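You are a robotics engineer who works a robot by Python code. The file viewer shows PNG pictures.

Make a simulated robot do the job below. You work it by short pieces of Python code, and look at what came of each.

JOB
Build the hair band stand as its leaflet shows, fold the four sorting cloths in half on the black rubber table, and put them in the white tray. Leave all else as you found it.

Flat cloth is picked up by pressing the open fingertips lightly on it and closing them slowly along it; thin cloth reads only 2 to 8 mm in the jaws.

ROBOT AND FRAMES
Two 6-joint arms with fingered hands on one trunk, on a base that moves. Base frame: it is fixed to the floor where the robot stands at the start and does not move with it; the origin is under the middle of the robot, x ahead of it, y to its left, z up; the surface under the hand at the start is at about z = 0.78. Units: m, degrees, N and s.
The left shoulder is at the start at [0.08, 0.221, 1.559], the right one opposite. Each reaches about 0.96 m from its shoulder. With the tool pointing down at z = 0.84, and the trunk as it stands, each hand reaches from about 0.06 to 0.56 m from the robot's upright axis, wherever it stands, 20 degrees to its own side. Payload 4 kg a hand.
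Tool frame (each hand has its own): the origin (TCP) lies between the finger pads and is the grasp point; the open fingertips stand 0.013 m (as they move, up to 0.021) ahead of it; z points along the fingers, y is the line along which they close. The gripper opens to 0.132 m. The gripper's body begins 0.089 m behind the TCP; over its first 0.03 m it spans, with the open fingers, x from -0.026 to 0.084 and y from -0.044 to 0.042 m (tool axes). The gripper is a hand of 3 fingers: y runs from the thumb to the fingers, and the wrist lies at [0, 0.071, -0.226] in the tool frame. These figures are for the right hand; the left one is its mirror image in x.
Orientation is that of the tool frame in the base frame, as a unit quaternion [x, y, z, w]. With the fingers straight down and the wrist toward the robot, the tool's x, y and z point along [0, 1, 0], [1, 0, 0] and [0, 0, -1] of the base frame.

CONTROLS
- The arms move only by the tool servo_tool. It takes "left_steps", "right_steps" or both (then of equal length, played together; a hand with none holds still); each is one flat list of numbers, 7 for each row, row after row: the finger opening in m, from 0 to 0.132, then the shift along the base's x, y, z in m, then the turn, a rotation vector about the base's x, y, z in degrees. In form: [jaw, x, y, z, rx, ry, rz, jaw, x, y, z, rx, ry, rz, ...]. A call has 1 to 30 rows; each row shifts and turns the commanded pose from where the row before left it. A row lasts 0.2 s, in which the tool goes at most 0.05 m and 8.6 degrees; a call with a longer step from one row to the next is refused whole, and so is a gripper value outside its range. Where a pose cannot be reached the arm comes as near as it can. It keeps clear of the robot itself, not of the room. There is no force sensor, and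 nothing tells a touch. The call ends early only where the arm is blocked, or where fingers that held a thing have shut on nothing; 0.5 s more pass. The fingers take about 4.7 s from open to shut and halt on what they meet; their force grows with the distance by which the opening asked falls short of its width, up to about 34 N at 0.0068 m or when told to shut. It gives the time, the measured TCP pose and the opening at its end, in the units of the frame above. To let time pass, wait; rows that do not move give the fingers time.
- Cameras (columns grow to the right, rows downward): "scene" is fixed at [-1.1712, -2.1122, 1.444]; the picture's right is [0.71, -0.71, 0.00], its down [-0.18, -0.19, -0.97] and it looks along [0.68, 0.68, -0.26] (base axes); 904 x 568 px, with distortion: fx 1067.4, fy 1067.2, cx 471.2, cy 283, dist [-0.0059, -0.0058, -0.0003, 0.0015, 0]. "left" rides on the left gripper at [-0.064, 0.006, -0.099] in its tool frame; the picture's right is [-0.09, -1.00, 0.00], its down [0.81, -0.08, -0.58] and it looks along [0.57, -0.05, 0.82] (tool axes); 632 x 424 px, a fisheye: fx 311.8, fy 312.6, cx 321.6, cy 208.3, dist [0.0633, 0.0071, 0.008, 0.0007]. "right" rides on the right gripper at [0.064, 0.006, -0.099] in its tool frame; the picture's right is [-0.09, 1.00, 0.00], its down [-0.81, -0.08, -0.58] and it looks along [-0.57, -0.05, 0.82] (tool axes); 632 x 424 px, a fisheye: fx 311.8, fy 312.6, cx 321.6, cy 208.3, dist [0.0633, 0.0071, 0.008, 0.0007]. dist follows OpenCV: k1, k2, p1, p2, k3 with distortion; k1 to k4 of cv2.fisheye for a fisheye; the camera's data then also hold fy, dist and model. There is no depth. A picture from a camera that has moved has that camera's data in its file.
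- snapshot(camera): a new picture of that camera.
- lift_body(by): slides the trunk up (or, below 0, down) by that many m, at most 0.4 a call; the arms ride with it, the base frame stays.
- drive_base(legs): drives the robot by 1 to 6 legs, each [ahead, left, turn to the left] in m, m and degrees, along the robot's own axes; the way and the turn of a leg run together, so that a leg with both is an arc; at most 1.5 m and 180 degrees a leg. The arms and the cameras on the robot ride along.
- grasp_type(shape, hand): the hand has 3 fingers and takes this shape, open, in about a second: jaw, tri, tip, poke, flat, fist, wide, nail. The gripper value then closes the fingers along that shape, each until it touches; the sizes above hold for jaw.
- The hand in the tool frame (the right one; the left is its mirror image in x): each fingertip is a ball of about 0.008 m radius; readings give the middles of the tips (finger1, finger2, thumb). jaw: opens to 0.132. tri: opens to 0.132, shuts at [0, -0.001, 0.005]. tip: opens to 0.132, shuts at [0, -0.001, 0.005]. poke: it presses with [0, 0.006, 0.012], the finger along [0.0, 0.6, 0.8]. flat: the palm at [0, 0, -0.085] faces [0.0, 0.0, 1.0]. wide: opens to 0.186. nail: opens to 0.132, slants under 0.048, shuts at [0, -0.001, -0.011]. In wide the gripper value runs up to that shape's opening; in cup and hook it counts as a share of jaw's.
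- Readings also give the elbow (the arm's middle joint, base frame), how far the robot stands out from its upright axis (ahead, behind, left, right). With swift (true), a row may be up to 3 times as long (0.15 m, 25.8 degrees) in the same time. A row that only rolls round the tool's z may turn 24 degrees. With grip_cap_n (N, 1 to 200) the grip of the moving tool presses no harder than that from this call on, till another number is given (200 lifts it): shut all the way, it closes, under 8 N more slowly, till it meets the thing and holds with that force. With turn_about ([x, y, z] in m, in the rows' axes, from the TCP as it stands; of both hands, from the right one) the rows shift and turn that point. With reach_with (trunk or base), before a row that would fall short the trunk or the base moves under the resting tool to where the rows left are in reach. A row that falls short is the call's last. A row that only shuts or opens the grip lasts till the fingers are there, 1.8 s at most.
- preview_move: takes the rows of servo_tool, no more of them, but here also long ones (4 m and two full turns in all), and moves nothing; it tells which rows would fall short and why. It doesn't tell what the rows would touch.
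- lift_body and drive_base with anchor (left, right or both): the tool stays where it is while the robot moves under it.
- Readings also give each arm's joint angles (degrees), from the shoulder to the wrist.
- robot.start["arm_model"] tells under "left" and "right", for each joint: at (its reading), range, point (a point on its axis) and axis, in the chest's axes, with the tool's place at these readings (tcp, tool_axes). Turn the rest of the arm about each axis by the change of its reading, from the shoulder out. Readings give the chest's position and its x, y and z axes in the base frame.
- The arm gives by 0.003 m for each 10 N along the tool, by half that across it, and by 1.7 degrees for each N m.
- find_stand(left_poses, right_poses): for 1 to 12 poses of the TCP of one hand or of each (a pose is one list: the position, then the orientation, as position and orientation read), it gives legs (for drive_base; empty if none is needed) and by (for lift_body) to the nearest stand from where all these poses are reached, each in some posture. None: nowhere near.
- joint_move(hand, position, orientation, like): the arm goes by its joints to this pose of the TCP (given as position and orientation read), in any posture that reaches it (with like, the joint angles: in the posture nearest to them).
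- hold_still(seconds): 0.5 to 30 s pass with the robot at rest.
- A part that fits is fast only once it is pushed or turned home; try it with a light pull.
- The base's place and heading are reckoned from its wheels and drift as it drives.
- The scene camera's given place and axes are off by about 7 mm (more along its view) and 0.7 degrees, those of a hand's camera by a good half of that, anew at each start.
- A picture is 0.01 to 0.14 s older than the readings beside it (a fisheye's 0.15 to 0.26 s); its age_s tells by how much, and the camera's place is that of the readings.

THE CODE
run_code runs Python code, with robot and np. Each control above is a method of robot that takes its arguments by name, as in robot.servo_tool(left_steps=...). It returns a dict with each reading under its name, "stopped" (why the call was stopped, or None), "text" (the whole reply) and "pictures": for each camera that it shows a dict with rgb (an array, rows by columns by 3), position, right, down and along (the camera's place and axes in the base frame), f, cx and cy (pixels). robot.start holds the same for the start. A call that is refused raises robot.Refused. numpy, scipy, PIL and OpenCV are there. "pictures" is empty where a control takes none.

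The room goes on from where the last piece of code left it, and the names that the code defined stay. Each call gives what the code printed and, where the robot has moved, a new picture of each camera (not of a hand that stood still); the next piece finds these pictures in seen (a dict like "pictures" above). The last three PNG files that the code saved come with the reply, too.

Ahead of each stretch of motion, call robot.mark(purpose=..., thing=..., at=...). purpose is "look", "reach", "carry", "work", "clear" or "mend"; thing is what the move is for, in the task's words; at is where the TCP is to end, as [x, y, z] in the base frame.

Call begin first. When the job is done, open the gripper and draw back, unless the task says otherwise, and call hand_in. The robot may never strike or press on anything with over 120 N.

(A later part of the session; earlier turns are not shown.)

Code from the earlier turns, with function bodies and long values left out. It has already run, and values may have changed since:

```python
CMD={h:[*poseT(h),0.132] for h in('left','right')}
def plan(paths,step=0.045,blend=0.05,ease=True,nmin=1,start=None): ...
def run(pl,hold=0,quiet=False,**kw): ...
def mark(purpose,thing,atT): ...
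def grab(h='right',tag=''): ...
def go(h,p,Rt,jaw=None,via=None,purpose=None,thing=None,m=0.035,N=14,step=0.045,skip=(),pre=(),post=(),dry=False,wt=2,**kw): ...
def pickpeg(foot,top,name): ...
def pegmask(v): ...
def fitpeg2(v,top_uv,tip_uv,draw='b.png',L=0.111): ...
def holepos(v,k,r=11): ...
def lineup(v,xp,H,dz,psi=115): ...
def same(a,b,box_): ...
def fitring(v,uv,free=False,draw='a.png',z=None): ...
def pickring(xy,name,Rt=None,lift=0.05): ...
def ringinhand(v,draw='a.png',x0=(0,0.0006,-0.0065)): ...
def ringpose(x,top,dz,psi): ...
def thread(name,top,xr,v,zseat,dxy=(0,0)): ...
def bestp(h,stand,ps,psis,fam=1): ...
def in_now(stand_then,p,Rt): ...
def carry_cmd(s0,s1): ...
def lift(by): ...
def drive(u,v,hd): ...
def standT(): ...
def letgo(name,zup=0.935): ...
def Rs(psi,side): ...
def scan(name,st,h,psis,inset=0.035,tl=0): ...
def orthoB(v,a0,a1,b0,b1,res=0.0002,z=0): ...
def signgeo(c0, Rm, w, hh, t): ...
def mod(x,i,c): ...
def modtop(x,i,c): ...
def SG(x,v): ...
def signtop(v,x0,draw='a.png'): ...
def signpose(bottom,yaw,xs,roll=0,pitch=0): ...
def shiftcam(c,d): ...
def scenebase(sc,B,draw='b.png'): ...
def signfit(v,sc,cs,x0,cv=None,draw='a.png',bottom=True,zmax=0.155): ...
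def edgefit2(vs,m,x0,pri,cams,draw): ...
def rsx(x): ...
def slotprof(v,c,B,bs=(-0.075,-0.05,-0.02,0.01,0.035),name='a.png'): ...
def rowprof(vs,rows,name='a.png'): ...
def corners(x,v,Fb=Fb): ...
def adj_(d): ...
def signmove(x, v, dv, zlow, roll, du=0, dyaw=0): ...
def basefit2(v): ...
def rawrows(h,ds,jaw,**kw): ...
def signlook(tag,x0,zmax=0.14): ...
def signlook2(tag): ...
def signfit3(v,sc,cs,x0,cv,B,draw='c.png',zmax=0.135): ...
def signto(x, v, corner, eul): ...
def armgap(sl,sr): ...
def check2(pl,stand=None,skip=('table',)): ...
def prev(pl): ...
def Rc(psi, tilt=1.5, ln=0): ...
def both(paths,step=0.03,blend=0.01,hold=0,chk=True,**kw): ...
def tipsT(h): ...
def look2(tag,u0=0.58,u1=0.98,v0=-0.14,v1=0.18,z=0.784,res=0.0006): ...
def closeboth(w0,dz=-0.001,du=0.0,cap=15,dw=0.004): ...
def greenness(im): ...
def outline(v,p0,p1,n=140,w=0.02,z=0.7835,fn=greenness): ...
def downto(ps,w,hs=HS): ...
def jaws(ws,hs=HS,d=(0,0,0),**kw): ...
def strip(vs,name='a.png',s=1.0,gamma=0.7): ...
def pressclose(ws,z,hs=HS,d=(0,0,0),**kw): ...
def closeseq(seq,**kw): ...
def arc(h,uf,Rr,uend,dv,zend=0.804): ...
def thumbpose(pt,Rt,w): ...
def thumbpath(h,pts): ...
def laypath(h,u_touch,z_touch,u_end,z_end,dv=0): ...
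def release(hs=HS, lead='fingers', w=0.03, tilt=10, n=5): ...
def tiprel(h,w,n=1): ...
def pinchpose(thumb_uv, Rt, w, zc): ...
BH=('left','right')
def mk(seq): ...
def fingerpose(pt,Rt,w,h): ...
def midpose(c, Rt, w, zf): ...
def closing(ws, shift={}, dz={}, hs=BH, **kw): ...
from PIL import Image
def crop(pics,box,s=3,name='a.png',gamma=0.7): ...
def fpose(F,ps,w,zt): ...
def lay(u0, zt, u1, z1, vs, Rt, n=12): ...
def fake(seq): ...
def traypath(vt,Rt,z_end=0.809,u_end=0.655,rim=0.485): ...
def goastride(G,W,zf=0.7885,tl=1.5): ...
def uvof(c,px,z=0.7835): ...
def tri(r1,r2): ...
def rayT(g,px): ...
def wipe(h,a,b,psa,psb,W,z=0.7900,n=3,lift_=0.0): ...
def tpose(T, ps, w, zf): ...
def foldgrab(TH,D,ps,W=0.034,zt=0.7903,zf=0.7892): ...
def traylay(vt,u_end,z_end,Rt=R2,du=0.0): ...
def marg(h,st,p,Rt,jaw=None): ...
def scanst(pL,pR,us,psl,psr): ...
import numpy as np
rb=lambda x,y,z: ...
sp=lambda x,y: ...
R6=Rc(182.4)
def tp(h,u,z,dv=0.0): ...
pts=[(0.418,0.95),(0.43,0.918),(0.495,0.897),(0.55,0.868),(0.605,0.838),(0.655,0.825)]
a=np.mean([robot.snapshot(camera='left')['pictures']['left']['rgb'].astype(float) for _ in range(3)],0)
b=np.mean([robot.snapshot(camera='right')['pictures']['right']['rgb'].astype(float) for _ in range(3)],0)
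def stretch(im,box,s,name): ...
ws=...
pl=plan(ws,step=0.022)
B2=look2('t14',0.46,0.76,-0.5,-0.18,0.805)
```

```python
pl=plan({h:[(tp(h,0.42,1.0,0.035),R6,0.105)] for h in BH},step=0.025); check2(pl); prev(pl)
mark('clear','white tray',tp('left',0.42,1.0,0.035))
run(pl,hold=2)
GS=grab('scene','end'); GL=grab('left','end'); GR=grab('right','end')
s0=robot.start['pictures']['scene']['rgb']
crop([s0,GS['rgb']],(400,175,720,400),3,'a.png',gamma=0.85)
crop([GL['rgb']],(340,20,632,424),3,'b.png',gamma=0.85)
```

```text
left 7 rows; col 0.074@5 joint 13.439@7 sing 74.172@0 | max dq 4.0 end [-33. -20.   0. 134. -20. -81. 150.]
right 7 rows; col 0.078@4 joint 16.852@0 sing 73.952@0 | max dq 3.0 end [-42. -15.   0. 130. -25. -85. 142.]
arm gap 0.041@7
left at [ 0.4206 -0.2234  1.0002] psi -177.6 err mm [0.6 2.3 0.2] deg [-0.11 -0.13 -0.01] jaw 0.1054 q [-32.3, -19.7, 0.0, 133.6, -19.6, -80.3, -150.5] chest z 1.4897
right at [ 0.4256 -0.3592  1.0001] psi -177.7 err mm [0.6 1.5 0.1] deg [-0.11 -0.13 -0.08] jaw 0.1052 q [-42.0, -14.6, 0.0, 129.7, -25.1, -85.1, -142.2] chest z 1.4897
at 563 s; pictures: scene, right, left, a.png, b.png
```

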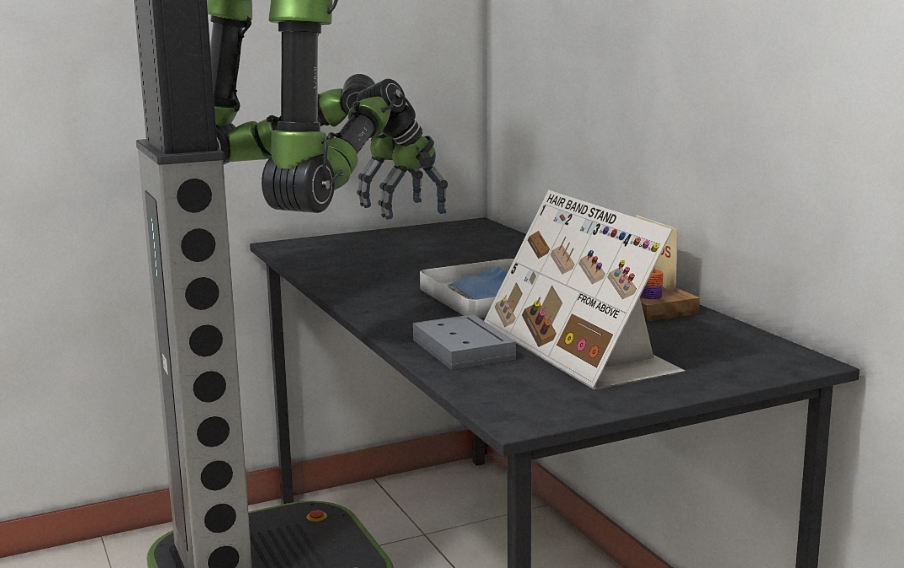

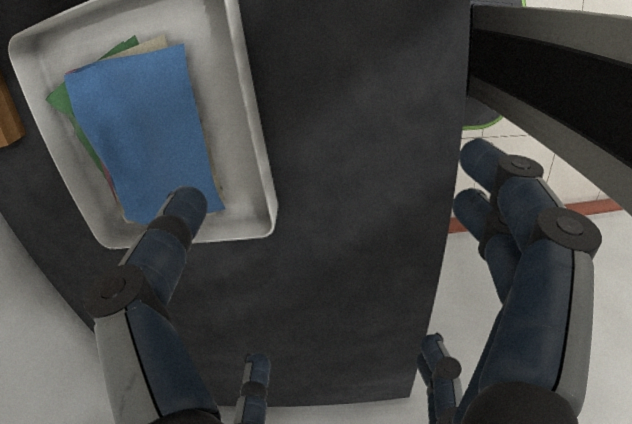

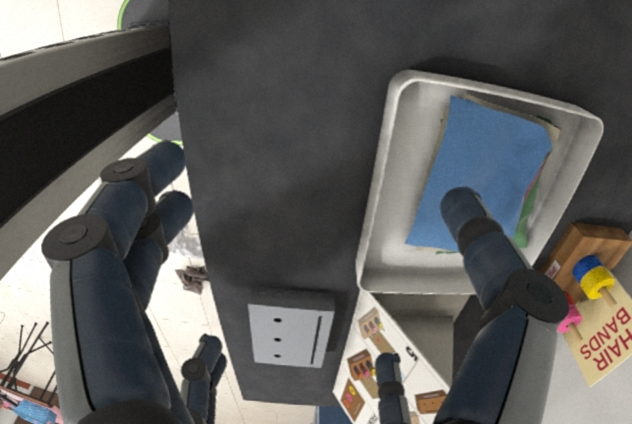

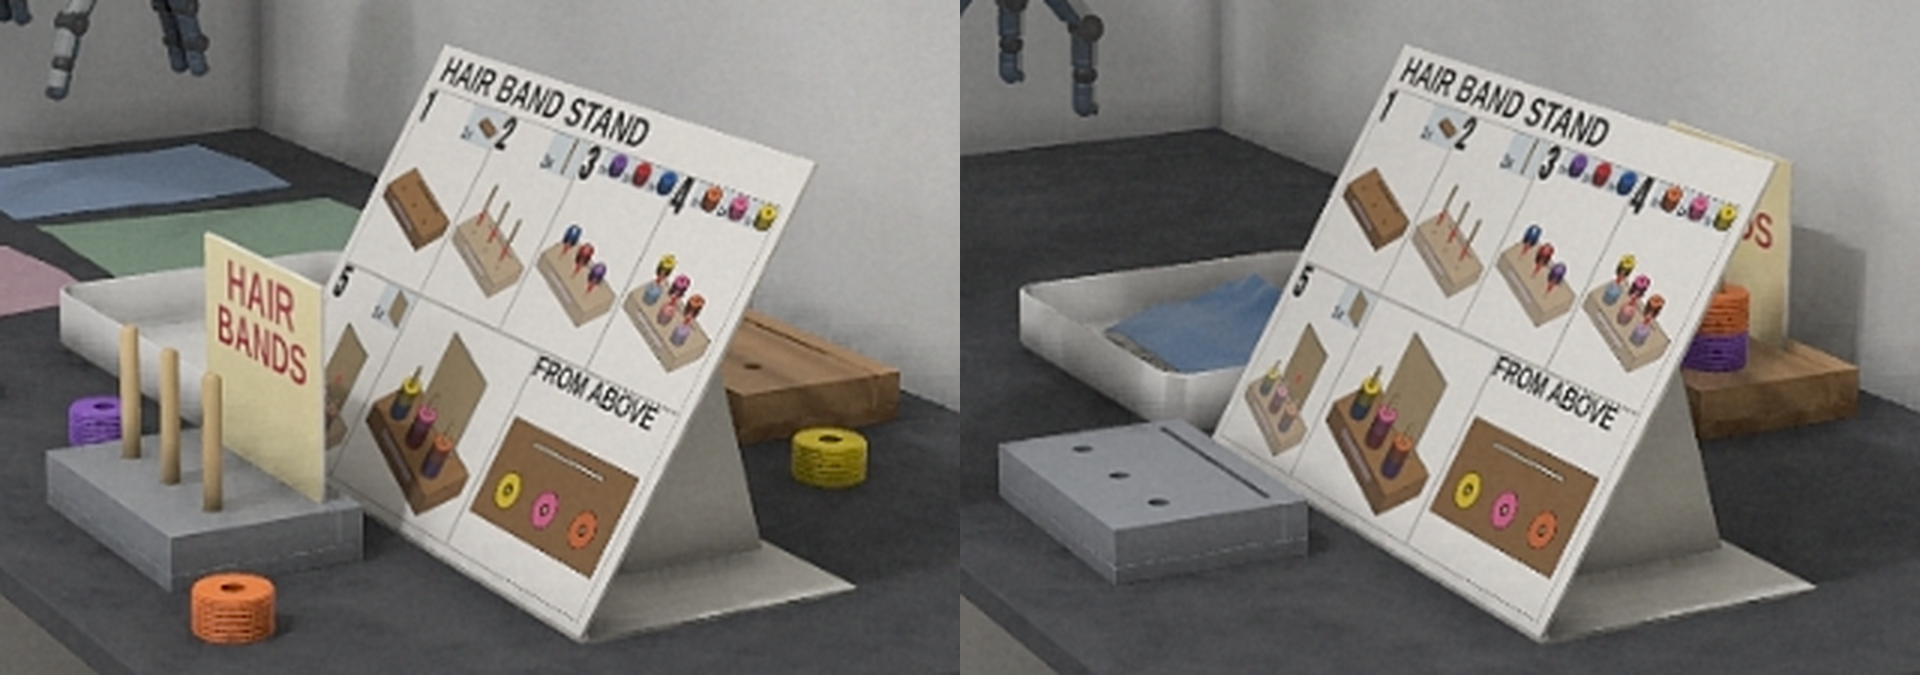

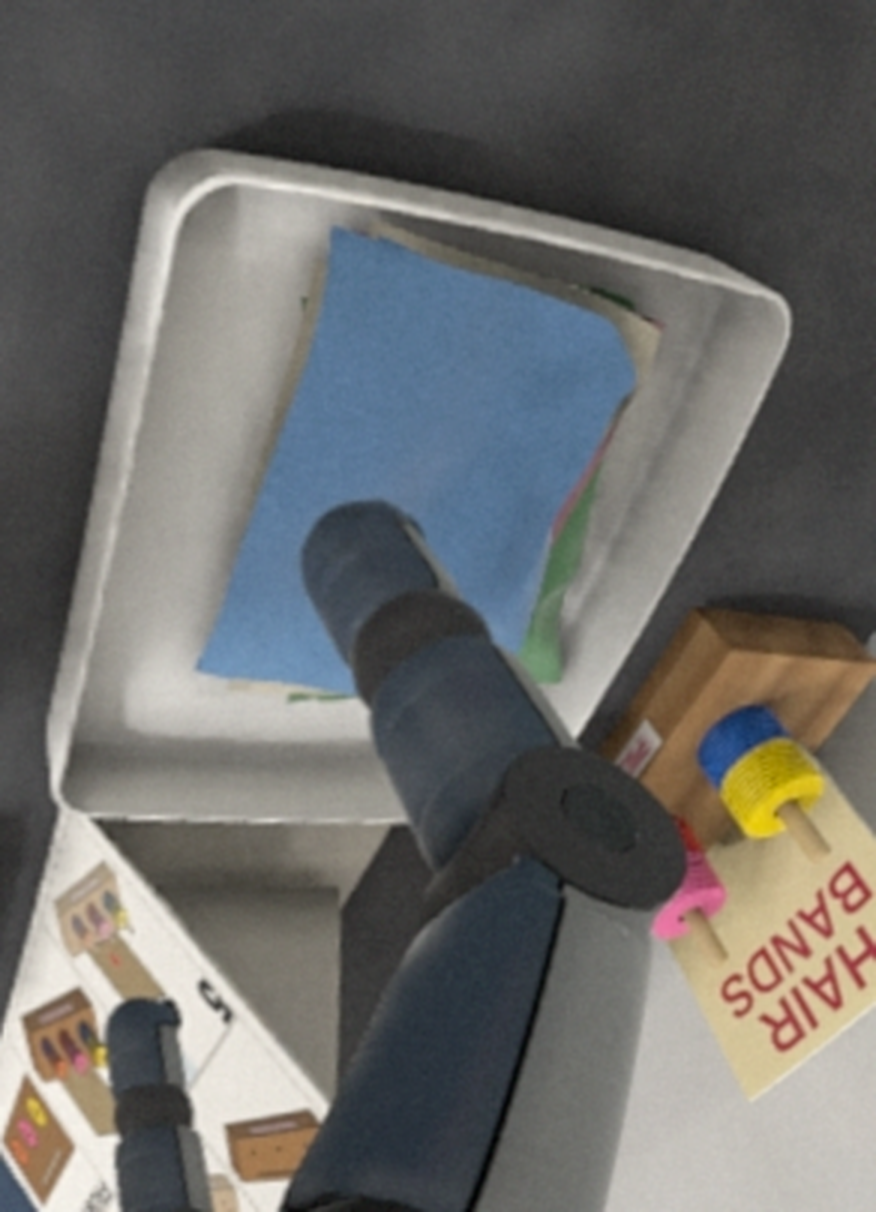

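Request:
hand_in()

```text
Handed in.
```

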